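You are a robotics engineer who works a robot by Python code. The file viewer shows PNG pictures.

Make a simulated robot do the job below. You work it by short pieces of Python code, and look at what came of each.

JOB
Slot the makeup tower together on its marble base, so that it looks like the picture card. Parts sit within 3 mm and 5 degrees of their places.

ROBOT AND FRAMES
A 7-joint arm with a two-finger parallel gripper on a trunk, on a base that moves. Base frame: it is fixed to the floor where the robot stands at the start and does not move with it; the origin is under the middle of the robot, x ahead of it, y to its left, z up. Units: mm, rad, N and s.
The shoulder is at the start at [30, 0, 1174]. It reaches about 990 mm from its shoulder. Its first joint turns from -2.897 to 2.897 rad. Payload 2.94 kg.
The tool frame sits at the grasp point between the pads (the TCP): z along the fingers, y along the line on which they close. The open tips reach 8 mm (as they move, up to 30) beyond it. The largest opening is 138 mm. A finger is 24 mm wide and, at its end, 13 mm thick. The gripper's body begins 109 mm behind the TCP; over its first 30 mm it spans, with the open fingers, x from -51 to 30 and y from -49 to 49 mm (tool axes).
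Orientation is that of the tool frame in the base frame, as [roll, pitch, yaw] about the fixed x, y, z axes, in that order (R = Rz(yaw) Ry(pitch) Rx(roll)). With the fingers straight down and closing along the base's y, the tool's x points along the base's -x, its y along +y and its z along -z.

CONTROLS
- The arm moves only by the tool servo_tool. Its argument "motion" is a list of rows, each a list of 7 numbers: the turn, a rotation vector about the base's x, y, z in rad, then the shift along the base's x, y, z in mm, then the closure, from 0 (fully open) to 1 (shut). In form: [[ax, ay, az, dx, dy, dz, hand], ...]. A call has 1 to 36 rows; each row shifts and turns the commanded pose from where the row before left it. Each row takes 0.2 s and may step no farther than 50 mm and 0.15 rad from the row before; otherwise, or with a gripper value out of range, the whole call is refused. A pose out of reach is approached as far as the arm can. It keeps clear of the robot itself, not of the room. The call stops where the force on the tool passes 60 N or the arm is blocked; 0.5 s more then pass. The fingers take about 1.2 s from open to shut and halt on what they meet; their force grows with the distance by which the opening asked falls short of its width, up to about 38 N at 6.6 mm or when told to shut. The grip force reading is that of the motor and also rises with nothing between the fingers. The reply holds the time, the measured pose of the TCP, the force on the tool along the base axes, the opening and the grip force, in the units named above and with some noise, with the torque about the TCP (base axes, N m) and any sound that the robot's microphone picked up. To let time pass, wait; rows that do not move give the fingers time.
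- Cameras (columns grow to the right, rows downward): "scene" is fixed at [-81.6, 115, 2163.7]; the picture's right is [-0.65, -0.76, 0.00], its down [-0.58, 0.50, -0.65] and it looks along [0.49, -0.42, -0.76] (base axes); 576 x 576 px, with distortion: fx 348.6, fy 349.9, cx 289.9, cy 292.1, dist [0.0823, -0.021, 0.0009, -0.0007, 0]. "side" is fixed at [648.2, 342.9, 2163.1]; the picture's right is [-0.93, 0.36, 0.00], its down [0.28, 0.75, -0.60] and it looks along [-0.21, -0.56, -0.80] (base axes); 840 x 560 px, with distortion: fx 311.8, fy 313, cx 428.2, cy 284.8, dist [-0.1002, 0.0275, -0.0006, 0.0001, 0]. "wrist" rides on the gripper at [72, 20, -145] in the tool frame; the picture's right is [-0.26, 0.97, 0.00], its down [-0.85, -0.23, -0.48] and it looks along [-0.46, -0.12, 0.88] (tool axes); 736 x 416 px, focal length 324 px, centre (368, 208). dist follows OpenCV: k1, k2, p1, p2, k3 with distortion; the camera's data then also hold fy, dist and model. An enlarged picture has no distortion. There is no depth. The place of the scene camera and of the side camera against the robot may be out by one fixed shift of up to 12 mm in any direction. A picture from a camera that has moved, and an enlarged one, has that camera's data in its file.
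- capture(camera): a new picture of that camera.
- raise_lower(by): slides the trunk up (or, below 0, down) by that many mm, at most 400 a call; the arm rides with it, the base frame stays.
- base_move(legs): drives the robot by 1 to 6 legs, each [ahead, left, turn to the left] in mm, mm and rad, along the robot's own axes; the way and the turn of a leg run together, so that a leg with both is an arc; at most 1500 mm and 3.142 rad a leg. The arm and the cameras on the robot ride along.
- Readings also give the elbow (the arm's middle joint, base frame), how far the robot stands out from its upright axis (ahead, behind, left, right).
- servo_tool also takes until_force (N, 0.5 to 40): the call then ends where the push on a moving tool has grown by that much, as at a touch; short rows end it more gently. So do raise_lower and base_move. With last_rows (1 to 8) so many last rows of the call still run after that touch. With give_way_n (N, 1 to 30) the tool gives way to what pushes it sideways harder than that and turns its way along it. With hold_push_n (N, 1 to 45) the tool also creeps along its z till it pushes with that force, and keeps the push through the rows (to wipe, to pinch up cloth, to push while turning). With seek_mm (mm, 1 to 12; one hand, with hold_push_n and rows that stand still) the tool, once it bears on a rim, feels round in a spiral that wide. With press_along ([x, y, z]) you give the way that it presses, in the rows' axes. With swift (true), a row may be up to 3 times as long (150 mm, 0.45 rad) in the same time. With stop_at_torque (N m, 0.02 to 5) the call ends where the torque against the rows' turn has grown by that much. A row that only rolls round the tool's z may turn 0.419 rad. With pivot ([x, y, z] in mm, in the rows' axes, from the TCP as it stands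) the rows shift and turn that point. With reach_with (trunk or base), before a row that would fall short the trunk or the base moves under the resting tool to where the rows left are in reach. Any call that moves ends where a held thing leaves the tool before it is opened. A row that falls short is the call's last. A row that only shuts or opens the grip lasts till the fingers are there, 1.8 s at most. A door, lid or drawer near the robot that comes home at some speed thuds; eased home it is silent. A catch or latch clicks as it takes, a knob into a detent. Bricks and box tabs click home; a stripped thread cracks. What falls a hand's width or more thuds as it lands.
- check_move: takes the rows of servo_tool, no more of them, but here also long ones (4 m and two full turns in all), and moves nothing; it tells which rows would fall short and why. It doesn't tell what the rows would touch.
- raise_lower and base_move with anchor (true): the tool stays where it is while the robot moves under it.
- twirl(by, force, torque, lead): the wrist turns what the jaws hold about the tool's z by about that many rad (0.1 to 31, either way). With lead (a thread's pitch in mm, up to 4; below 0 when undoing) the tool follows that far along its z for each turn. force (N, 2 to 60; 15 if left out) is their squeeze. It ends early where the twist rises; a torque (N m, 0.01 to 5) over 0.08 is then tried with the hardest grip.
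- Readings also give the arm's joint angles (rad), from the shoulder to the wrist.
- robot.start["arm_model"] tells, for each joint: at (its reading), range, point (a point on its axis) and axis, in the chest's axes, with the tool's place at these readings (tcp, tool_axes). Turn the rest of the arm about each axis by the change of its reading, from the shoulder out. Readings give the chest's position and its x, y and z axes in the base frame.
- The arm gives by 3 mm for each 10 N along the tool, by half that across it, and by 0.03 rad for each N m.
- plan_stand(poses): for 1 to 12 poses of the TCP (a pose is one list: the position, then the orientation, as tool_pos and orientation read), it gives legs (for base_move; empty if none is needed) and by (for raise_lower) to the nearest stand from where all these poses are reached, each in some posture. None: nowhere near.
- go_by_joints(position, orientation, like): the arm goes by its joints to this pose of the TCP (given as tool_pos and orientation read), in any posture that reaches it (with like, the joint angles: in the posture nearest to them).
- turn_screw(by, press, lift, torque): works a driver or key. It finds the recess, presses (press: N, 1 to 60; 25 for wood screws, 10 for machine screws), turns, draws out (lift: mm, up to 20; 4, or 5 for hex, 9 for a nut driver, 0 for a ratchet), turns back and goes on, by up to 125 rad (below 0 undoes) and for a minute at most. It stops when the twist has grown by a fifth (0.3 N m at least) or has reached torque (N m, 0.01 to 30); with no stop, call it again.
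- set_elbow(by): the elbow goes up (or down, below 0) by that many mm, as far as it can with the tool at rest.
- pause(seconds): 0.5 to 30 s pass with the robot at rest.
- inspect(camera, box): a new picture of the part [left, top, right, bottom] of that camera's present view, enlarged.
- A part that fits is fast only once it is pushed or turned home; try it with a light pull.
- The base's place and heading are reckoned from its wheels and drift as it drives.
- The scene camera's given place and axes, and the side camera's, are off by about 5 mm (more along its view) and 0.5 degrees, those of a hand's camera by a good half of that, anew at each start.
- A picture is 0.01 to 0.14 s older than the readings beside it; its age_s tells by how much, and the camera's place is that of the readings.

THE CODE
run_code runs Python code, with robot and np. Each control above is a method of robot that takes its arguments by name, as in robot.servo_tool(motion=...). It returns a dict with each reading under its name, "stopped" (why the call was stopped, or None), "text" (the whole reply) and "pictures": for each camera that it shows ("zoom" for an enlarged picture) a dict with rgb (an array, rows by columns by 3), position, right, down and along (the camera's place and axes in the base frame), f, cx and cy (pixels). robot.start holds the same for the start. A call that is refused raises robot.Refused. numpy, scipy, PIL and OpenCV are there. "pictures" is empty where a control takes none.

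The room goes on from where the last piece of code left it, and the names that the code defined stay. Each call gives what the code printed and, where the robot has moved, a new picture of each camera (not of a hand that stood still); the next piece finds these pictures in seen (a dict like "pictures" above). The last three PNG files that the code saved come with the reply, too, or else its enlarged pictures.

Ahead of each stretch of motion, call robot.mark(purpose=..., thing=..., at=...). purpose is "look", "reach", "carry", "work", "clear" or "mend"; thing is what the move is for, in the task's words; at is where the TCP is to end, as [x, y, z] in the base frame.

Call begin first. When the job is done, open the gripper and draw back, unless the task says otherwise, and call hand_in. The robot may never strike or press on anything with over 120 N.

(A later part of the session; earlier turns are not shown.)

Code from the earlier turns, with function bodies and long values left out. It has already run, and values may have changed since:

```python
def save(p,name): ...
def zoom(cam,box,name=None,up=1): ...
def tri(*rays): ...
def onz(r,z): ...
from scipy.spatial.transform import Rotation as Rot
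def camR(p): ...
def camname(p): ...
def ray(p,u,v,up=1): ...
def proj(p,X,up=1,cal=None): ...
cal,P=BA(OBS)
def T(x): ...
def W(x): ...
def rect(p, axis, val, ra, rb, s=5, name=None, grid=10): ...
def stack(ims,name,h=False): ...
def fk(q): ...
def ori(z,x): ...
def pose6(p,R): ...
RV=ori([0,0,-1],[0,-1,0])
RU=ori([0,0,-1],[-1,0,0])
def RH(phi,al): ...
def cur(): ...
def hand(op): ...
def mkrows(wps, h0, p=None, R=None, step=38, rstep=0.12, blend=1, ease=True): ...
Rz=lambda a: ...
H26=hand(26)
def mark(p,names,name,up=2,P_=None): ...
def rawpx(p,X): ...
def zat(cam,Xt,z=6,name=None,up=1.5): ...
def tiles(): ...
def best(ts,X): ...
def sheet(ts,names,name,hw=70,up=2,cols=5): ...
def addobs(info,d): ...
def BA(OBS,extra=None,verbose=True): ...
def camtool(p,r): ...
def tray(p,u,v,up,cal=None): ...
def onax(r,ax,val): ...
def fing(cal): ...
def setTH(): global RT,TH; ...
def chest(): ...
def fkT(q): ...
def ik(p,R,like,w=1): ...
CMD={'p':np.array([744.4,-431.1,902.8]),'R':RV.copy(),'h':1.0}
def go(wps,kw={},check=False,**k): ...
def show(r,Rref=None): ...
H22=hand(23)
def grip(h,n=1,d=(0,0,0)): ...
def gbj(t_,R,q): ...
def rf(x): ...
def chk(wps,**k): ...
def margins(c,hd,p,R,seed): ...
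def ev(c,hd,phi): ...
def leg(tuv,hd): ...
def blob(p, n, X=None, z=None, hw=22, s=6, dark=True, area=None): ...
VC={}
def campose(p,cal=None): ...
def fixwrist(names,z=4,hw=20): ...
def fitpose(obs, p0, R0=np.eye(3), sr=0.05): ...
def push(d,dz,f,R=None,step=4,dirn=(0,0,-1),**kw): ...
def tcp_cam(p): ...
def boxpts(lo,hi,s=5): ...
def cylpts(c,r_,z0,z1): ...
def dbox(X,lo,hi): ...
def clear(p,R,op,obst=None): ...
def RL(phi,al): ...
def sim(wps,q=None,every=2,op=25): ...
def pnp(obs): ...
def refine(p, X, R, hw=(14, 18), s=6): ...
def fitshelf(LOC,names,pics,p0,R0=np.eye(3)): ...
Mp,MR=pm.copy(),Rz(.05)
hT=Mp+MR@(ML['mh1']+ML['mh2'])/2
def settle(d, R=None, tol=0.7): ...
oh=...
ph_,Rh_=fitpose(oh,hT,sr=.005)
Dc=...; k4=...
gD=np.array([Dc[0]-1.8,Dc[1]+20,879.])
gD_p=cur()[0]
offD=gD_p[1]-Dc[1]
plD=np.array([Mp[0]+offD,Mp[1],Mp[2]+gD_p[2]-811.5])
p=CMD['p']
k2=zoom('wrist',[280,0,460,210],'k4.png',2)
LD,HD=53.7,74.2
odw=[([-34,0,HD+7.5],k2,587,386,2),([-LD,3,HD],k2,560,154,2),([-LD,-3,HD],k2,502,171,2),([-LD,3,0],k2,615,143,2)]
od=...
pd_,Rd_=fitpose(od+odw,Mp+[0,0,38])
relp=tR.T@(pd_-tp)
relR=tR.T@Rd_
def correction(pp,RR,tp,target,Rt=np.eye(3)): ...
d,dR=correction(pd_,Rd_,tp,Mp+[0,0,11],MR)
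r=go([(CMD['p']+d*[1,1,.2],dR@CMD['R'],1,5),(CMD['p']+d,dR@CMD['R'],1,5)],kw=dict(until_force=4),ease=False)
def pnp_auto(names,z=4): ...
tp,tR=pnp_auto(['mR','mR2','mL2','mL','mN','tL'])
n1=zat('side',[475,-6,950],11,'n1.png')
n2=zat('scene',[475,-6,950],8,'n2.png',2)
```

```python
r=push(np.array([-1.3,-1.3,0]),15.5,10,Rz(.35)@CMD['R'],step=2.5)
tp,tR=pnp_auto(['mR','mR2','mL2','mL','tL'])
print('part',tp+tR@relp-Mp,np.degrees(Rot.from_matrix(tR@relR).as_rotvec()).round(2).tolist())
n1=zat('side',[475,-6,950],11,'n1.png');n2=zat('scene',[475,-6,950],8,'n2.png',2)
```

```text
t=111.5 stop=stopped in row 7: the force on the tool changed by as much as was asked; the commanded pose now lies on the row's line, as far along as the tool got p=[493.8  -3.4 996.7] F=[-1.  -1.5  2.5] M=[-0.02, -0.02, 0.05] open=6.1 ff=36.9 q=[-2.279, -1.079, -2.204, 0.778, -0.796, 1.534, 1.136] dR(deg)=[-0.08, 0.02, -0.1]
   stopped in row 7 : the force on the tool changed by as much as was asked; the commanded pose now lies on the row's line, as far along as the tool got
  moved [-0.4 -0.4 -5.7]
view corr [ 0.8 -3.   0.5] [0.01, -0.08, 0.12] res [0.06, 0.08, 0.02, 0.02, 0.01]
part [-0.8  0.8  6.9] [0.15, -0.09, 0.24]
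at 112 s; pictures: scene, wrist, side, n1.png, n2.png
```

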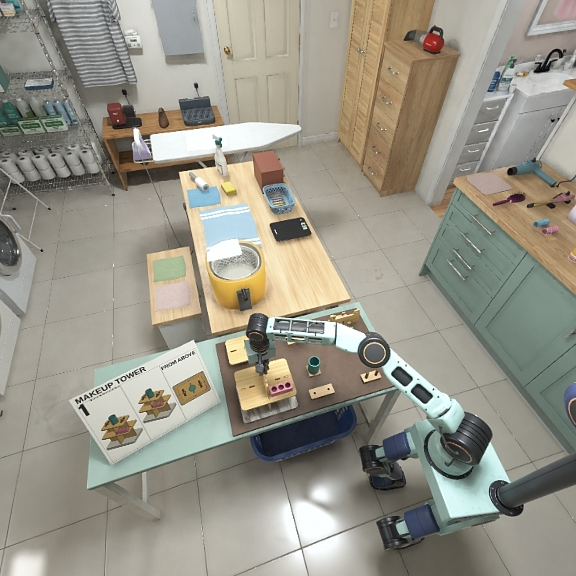

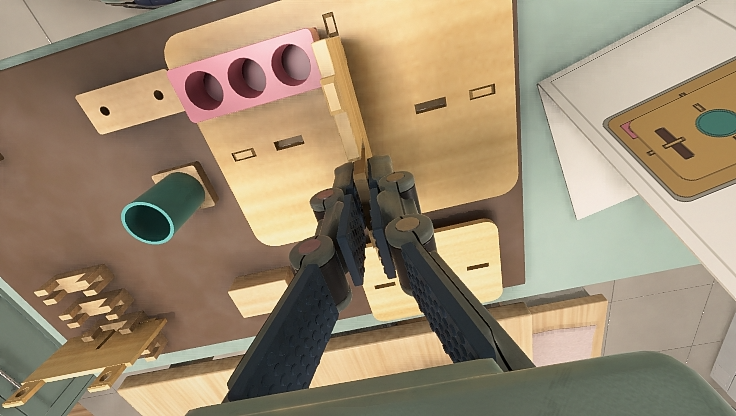

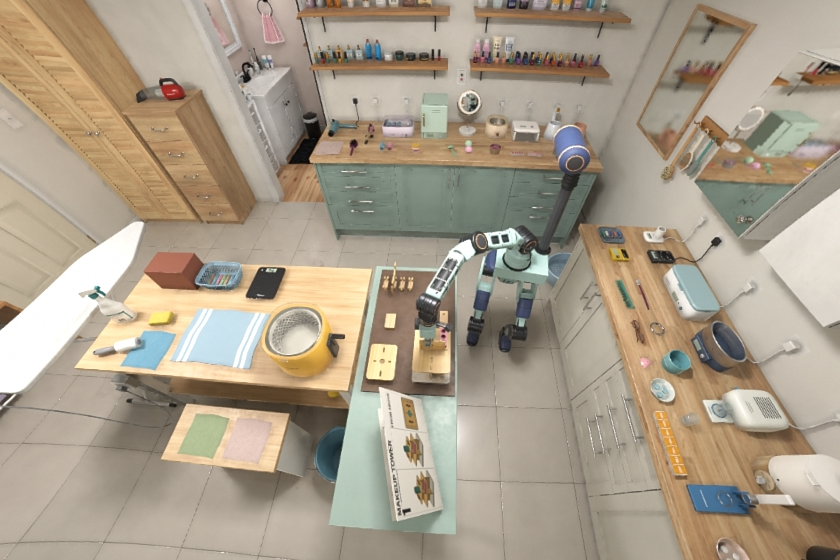

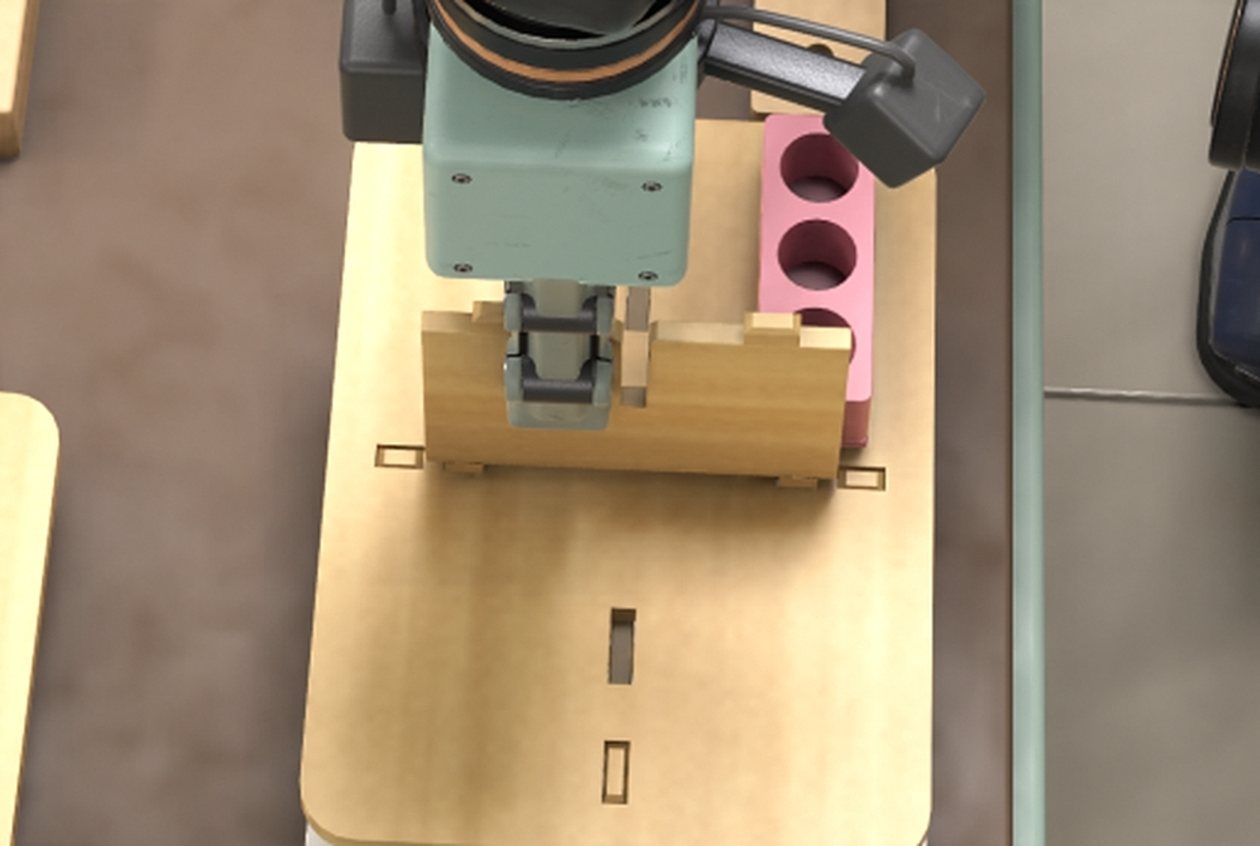

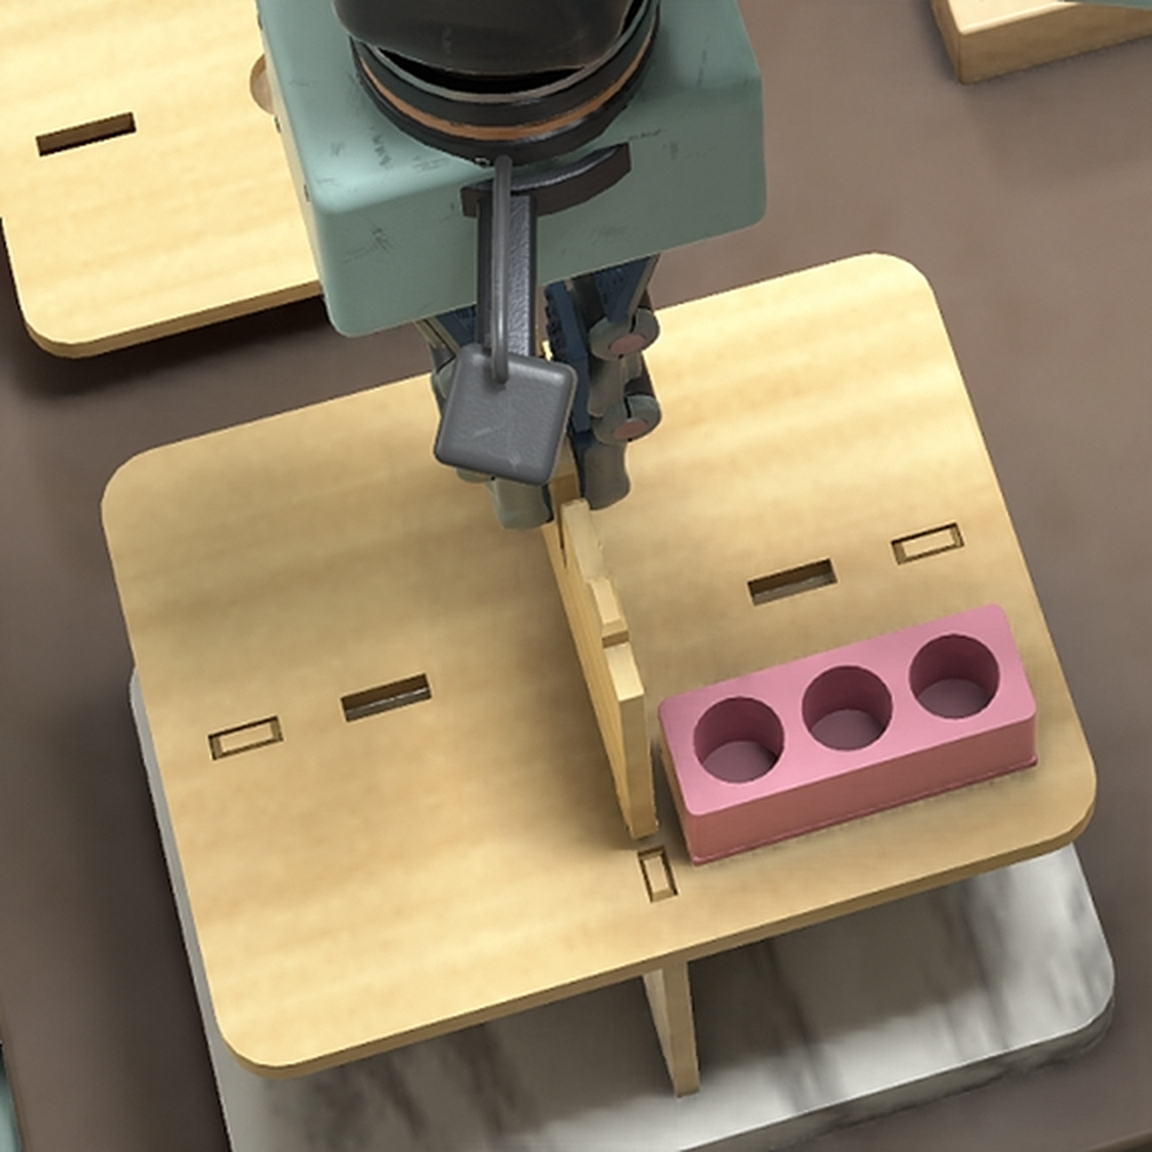

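```python
Rk=CMD['R']
r=push(np.array([.3,-1.3,.8]),11,10,Rz(-.1)@CMD['R'],step=2)
tp,tR=pnp_auto(['mR','mR2','mL2','mL','tL'])
print('part',tp+tR@relp-Mp,np.degrees(Rot.from_matrix(tR@relR).as_rotvec()).round(2).tolist())
n1=zat('side',[475,-6,950],14,'n1.png');n2=zat('scene',[475,-6,950],8,'n2.png',2)
```

```text
t=113.2 stop=None p=[493.9  -4.5 990. ] F=[1.2 1.1 7.1] M=[0.05, 0.23, -0.06] open=6.1 ff=37.1 q=[-2.255, -1.096, -2.161, 0.799, -0.833, 1.527, 1.152] dR(deg)=[0.29, 0.34, 0.1]
  moved [ 0.1 -1.2 -6.7]
view corr [ 0.5 -1.1 -0.2] [-0.2, -0.08, 0.1] res [0.1, 0.11, 0.08, 0.02, 0.02]
part [-0.2 -0.6 -0.3] [0.2, 0.13, 0.05]
at 113 s; pictures: scene, wrist, side, n1.png, n2.png
```

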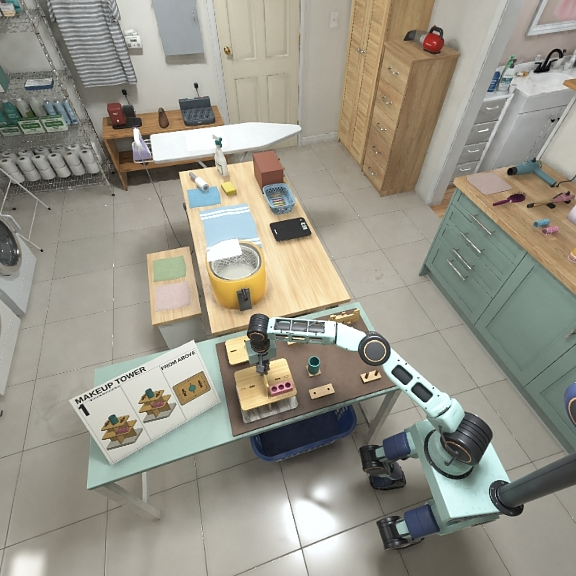

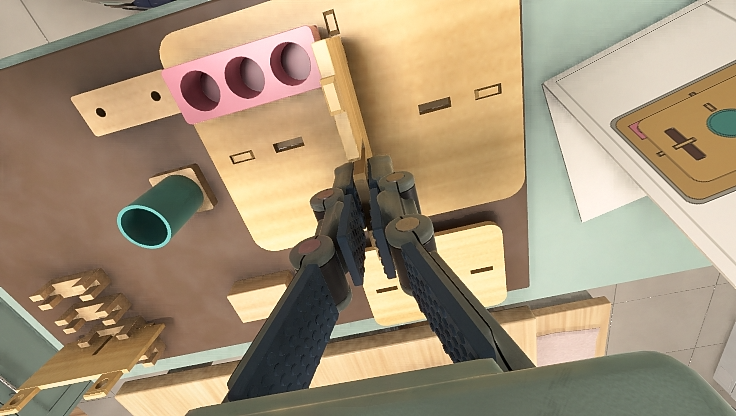

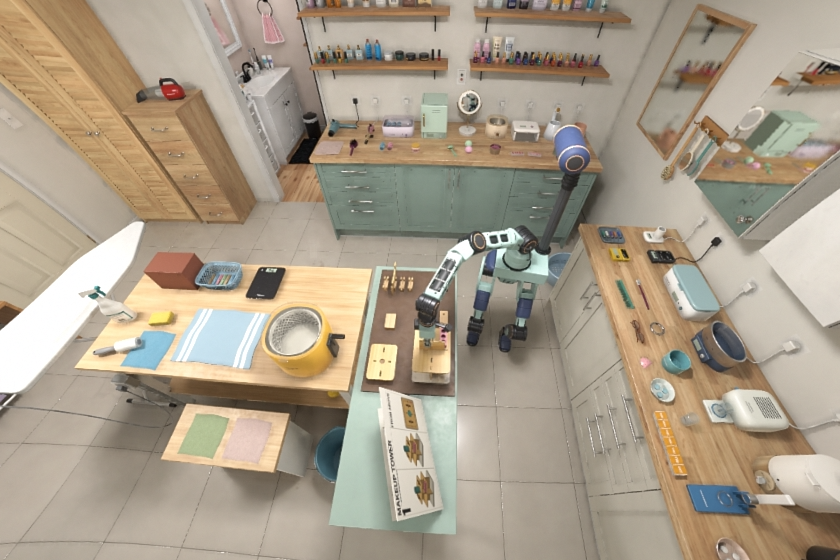

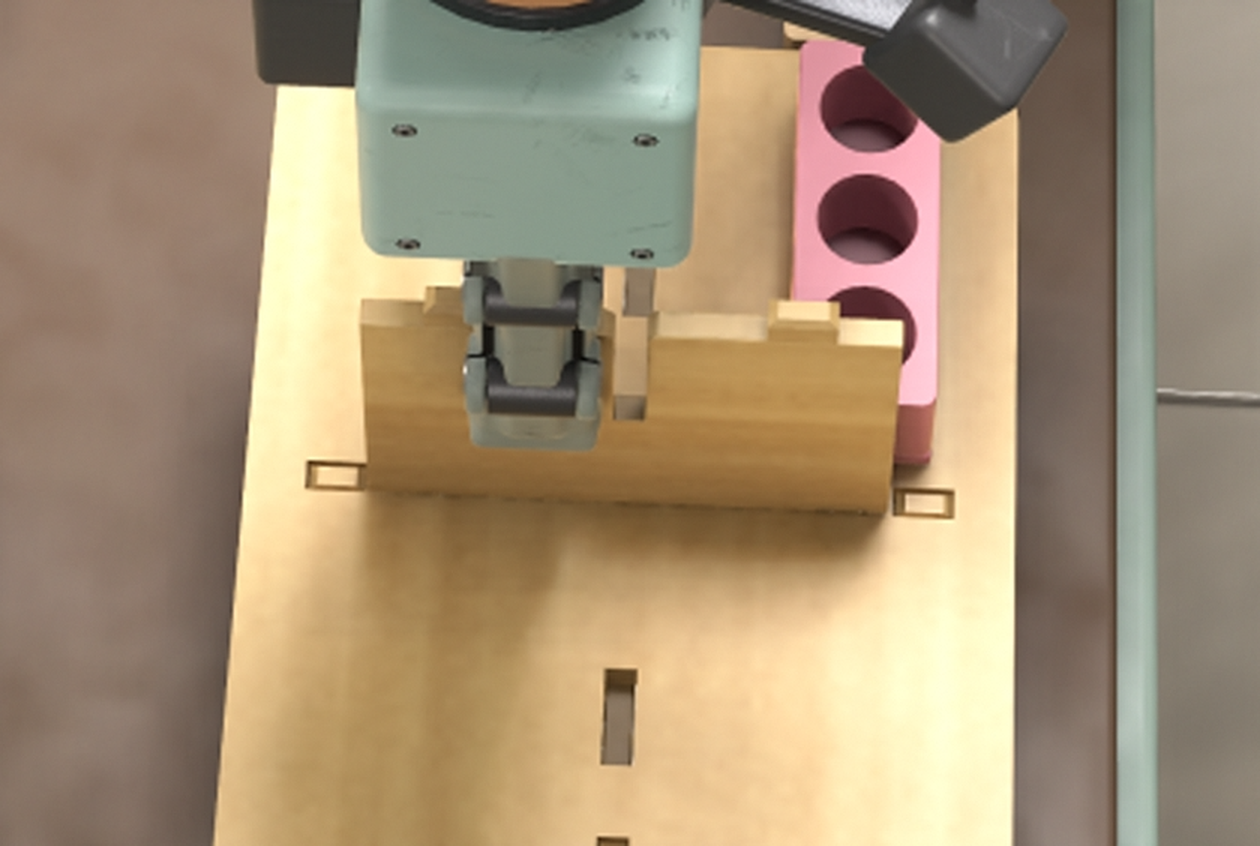

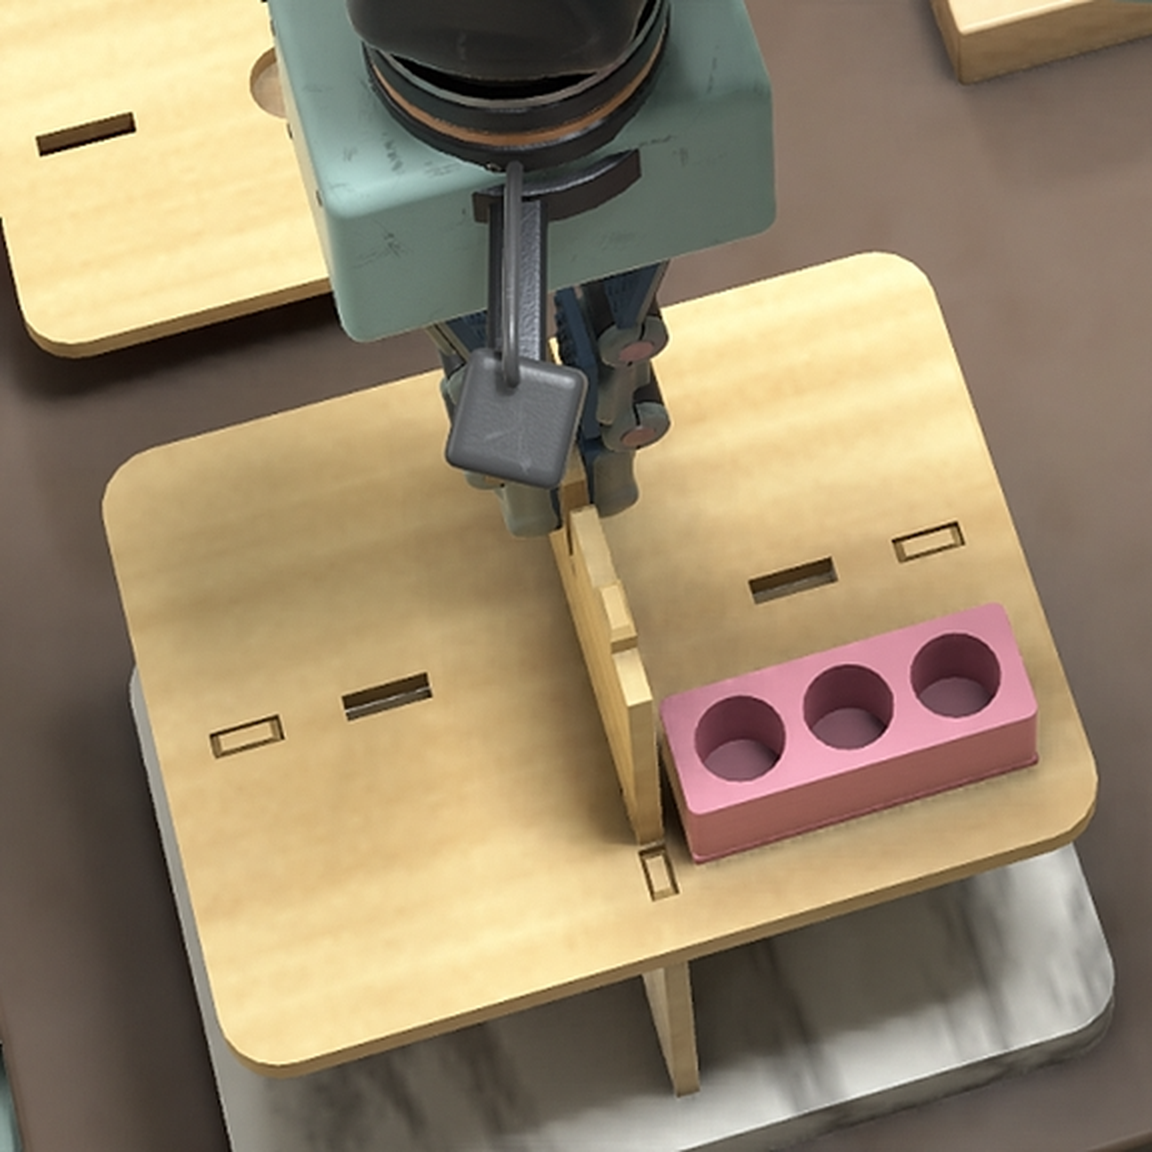

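```python
robot.mark(purpose='clear',thing='short upper panel',at=list(W(CMD['p']+[0,0,55])))
d_=np.array([0,0,2.5])
r=show(robot.servo_tool(motion=[[0,0,0]+list(W(d_))+[1],[0,0,0,0,0,0,H26]]));CMD['p']=CMD['p']+d_;CMD['h']=H26
gB=np.array([697.0,-430.8-22.5,880.])
robot.mark(purpose='reach',thing='long upper panel',at=list(W(gB)))
p=CMD['p']
r=go([(p+[0,0,55],RU,H26,22),(p+[20,-45,70],Rz(8)@RU,H26),(gB+[-15,35,110],RV,H26),(gB+[0,0,75],RV,H26,25),(gB+[0,0,48],RV,H26,20)],check=True)
n1=zat('side',[680,-430,900],10,'n1.png');n2=zat('scene',[475,-6,950],8,'n2.png',2);n3=zat('side',[475,-6,950],11)
k4=zoom('wrist',[260,0,480,260],'k4.png',2)
```

```text
t=114.0 stop=None p=[494.   -4.5 988.7] F=[ 0.8 -0.2 -0.3] M=[-0.0, 0.01, -0.02] open=26.1 ff=0.1 q=[-2.251, -1.089, -2.162, 0.817, -0.838, 1.517, 1.161]
t=118.6 stop=None p=[ 698.2 -453.3  927.9] F=[0.1 0.  0.9] M=[-0.0, -0.07, 0.02] open=26.1 ff=0.1 q=[-1.33, -1.215, -1.911, 1.044, -1.093, 1.477, -1.023] dR(deg)=[-0.0, 0.15, 0.2]
   meas-cmd [ 1.2  0.  -0.1]
1.60 times; it has an f, cx and cy of its own (416, 736, 3)
at 119 s; pictures: scene, wrist, side, n1.png, n2.png, k4.png
```

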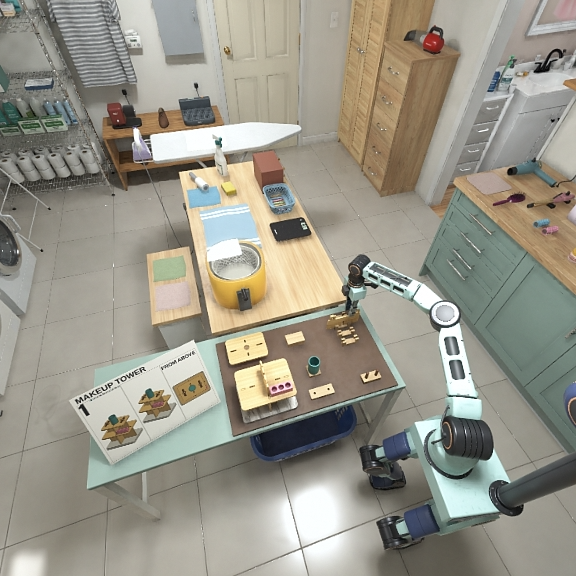

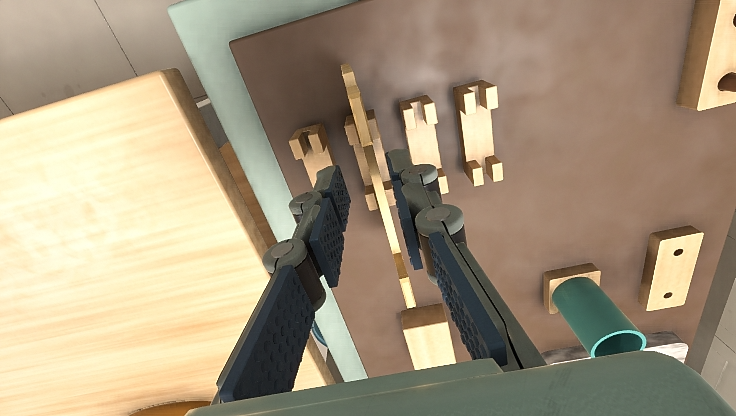

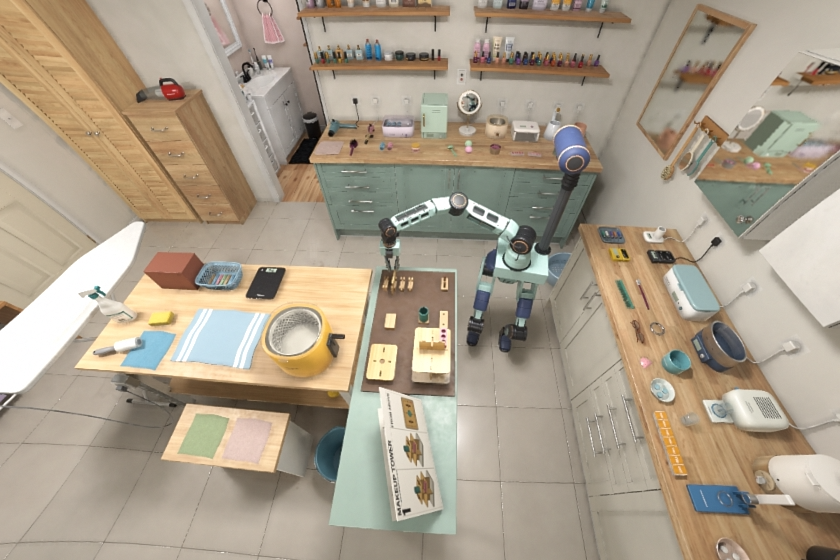

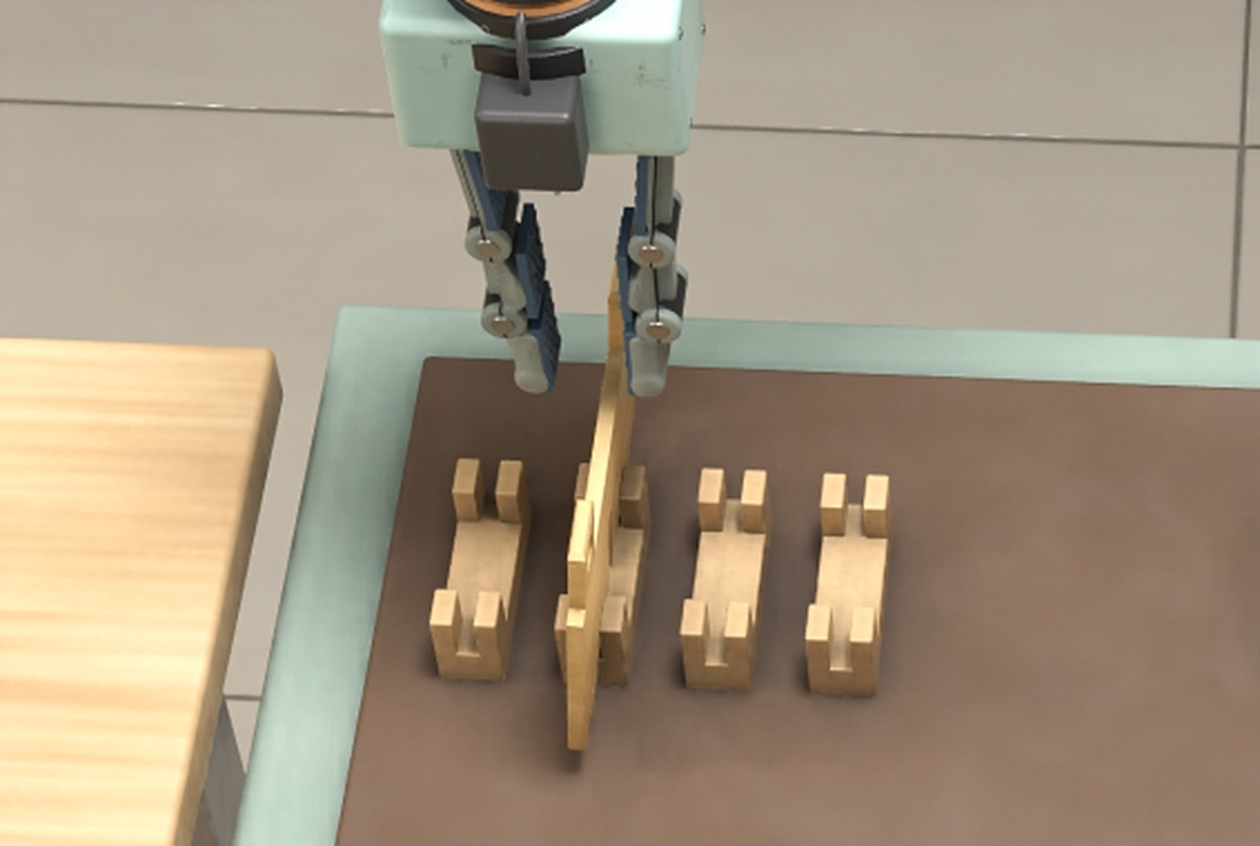

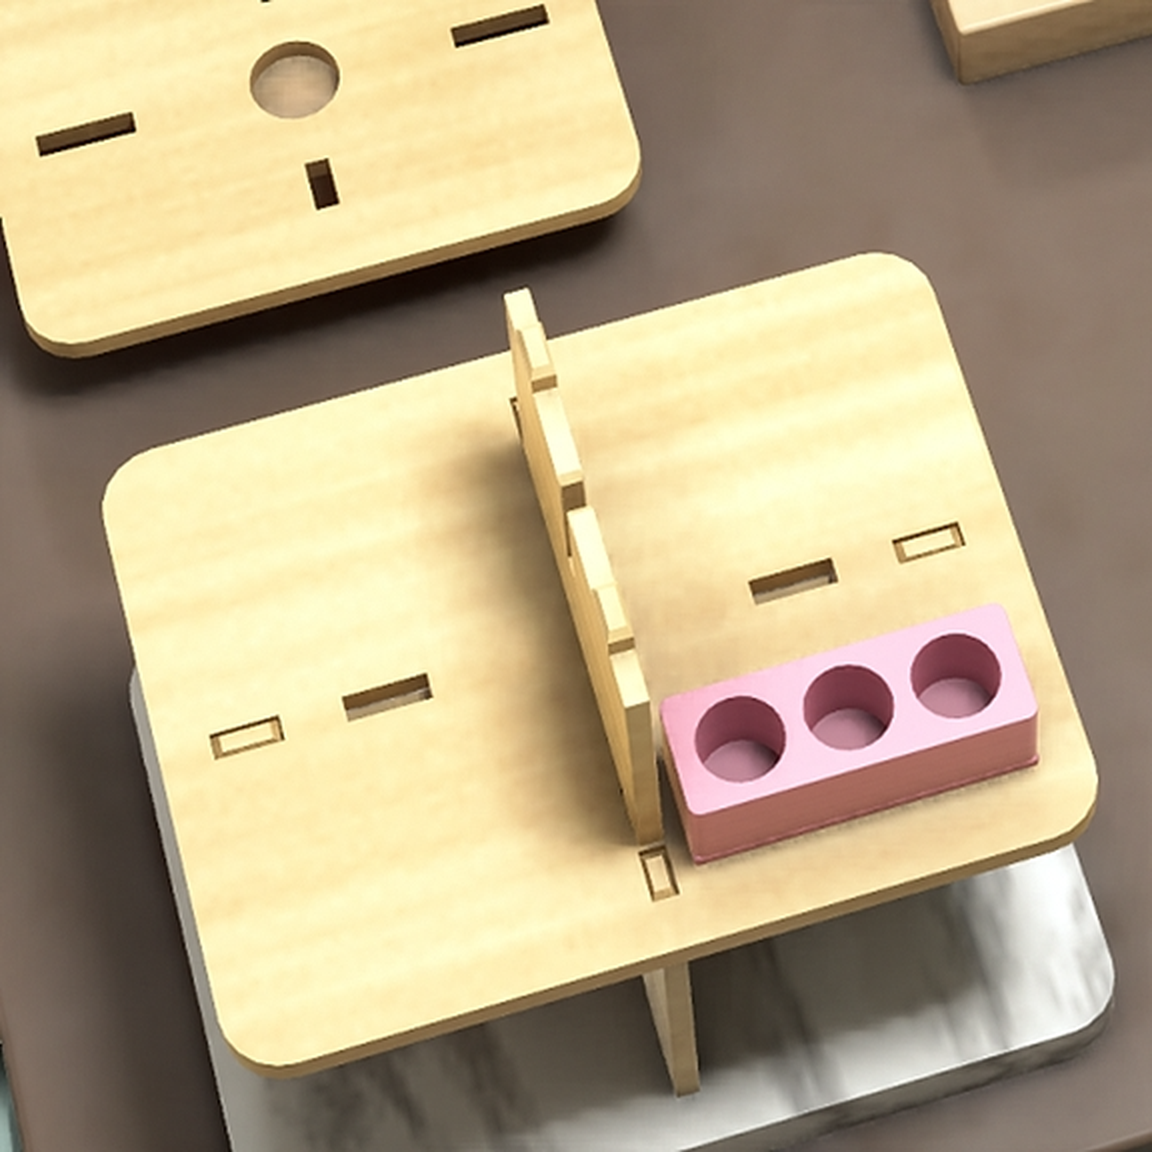

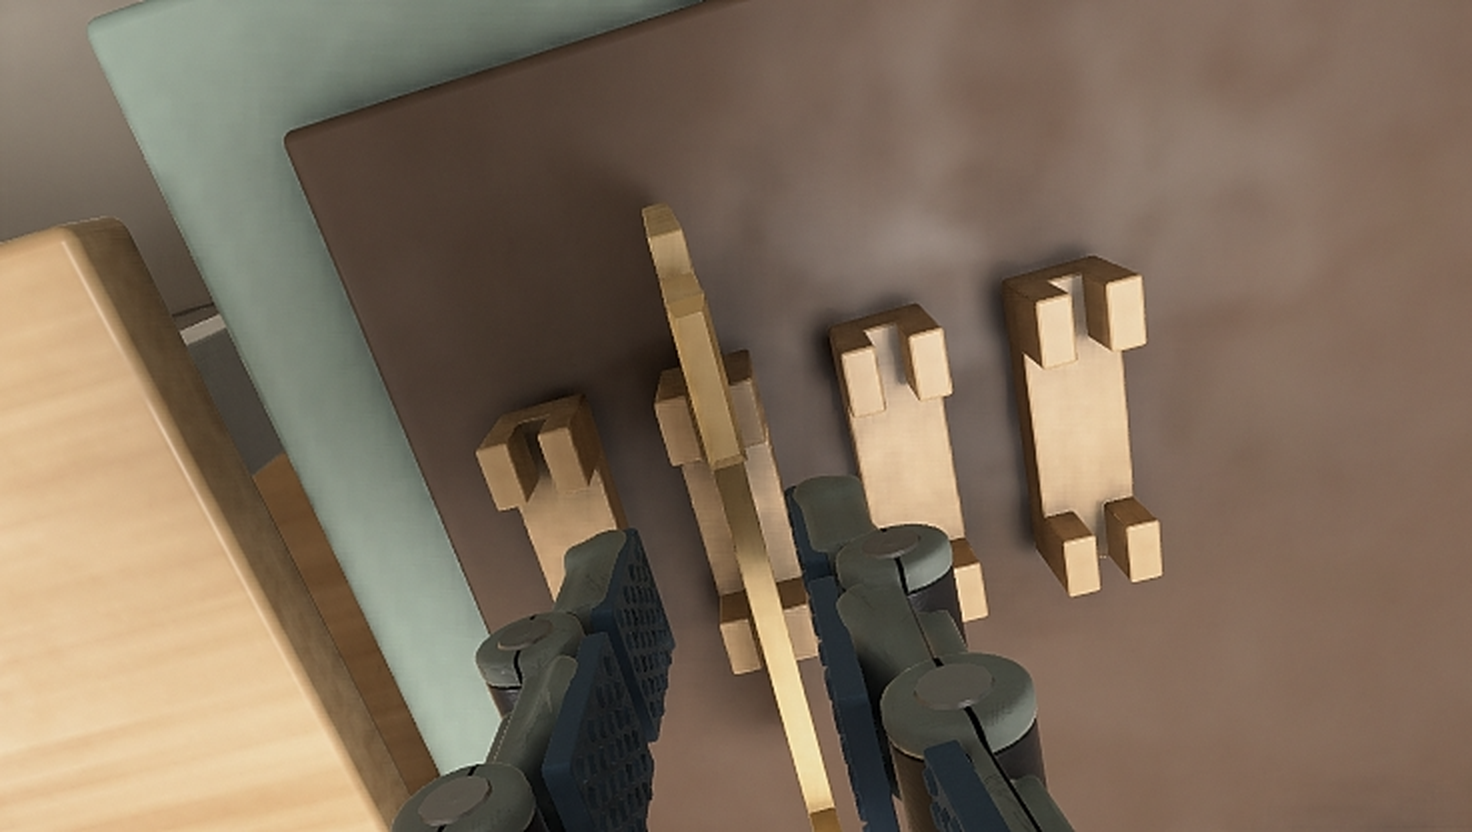

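```python
print([onax(tray(k4,u,v,2),2,42) for u,v in [(668,240),(760,590),(820,800)]],[onax(tray(k4,u,v,2),2,99) for u,v in [(656,400),(752,378)]])
r=go([(gB+[-1,0,0],RV,H26,16)],kw={})
r=grip(1.0,2);gB_p=cur()[0]
k1=zoom('wrist',[280,0,460,210])
offB=gB_p[1]+430.8;plB=np.array([Mp[0],Mp[1]+offB,Mp[2]+gB_p[2]-811.5]);print(plB)
robot.mark(purpose='carry',thing='long upper panel',at=list(W(plB)))
p=CMD['p']
if r['opening']>4 and abs(T(r['mean force'])[0])<8:
    r=go([(p+[0,0,35],RV,1,10)])
k2=zoom('wrist',[280,0,460,210]);stack([mark(k1,[],None,1.5),mark(k2,[],None,1.5)],'k.png')
wpsB=[(p+[-5,10,100],RV,1,25),(p+[-60,110,205],RV,1),(plB+[0,-30,105],RV,1),(plB+[0,-1,98],RV,1,20),(plB+[0,-1,81],RV,1,10)]
chk(wpsB);
```

```text
[array([55.2,  4.3, 42. ]), array([-11. ,   3.4,  42. ]), array([-63.5,   3.7,  42. ])] [array([ 17.3, -12.8,  99. ]), array([16.4, 10.2, 99. ])]
t=119.9 stop=None p=[ 695.4 -453.6  879.3] F=[ 0.8 -0.4  0. ] M=[0.03, -0.03, -0.04] open=26.1 ff=0.0 q=[-1.321, -1.274, -1.944, 1.089, -1.129, 1.398, -0.995] dR(deg)=[-0.11, 0.15, 0.08]
   meas-cmd [-0.6 -0.3 -0.7]
t=121.1 stop=None p=[ 698.3 -452.9  878.2] F=[2.9 0.6 0.7] M=[-0.02, -0.15, -0.1] open=6.3 ff=37.2 q=[-1.319, -1.272, -1.944, 1.093, -1.133, 1.389, -0.991] dR(deg)=[-0.11, -0.32, -0.03]
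   mean force : [2.47, -0.83, -0.02]
1.98 times; it has an f, cx and cy of its own (416, 736, 3)
[474.9 -28.4 987.6]
t=122.5 stop=None p=[ 696.7 -453.9  913.6] F=[ 0.1  0.5 -0.2] M=[0.04, -0.01, 0.0] open=6.3 ff=36.9 q=[-1.325, -1.23, -1.92, 1.063, -1.103, 1.454, -1.012] dR(deg)=[-0.17, 0.03, 0.02]
   meas-cmd [ 0.7 -0.6 -1.4]
1.98 times; it has an f, cx and cy of its own (416, 736, 3)
20 every row is in reach
at 123 s; pictures: scene, wrist, side, k.png
```

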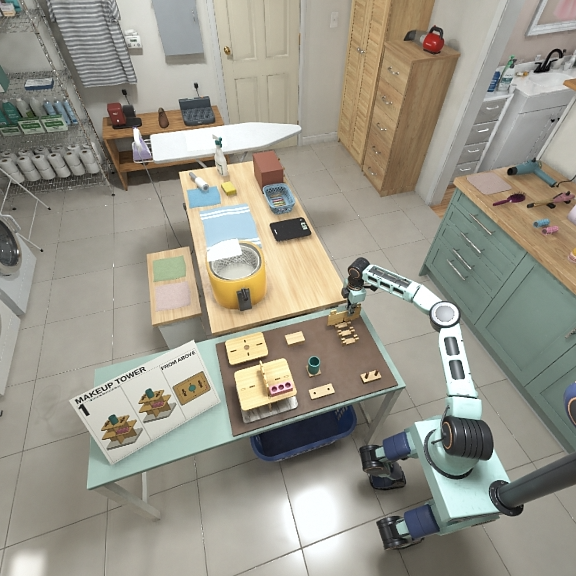

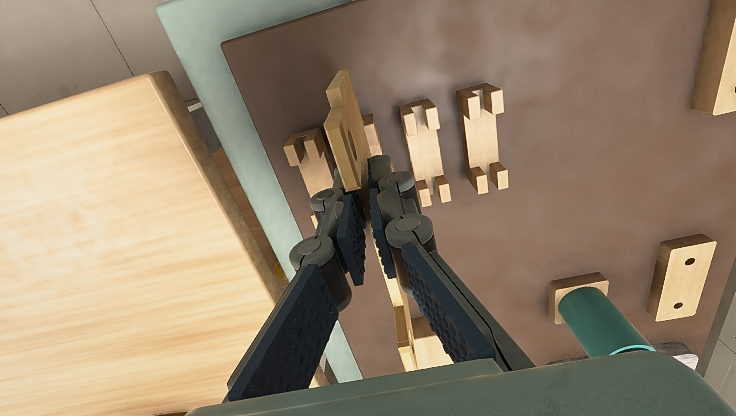

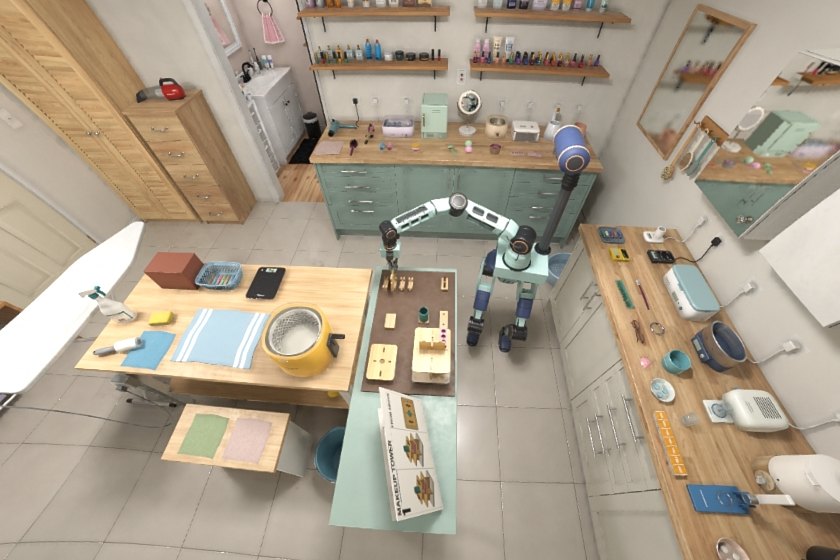

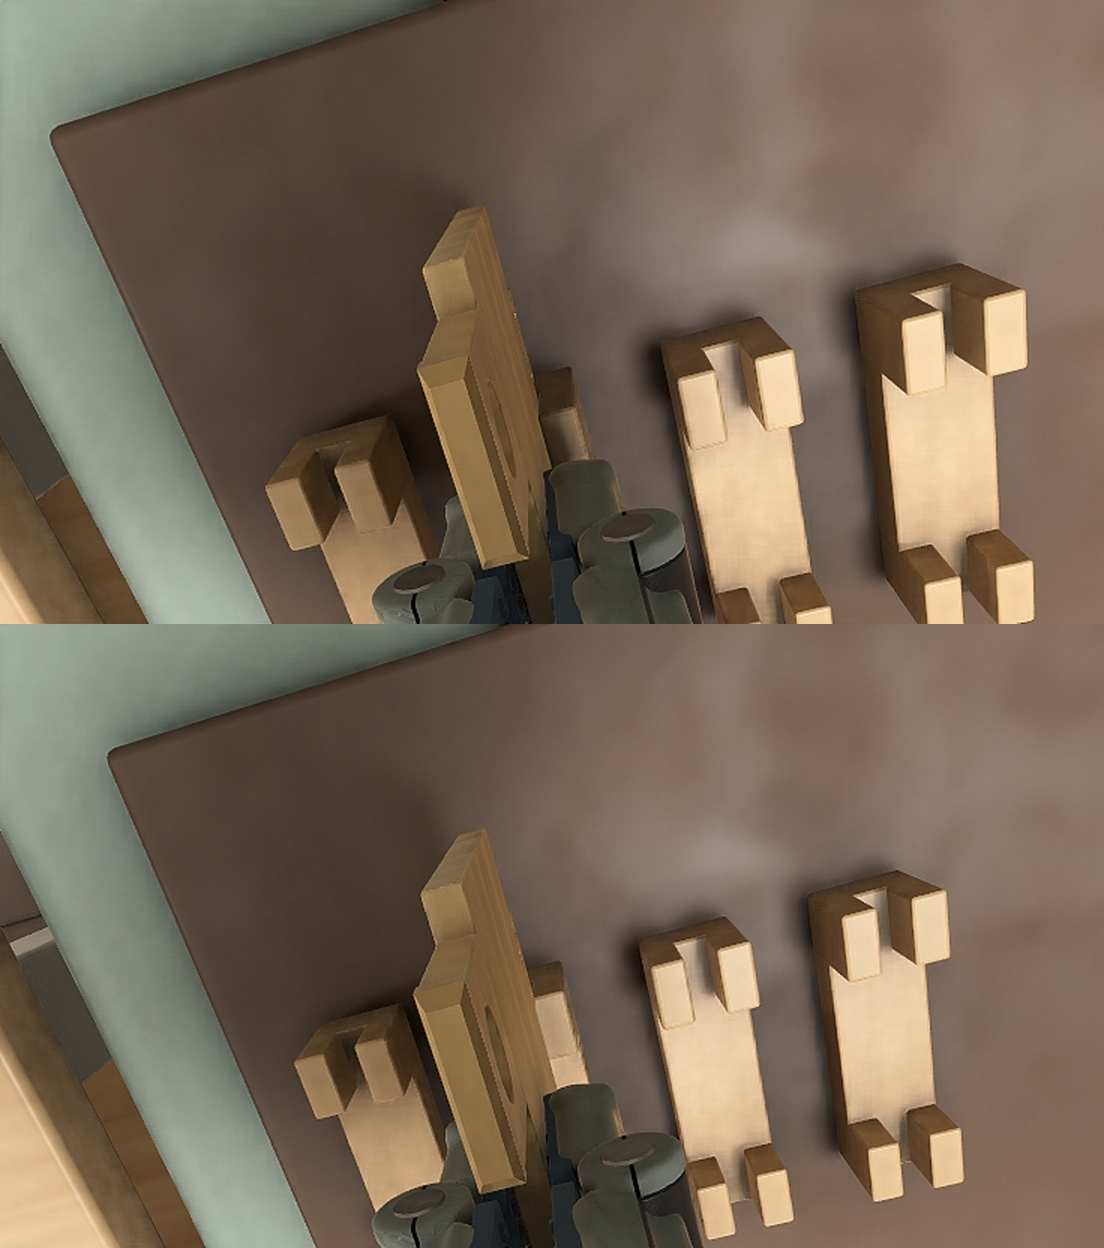

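```python
wpsB[-1]=(plB+[0,-1,84],RV,1,10)
r=go(wpsB,check=True,step=30)
n1=zat('side',[475,-6,1010],10,'n1.png');n2=zat('scene',[475,-6,1010],8,'n2.png',2)
k2=zoom('wrist',[200,40,480,260],'k4.png',2)
```

```text
t=127.5 stop=None p=[ 477.1  -28.4 1069.5] F=[-0.4  0.   0. ] M=[-0.02, -0.02, 0.02] open=6.3 ff=37.0 q=[-2.166, -1.044, -1.883, 0.84, -0.979, 1.707, -0.349] dR(deg)=[0.29, -0.09, 0.08]
   meas-cmd [ 2.2  1.  -2.1]
1.89 times; it has an f, cx and cy of its own (416, 736, 3)
at 128 s; pictures: scene, wrist, side, n1.png, n2.png, k4.png
```

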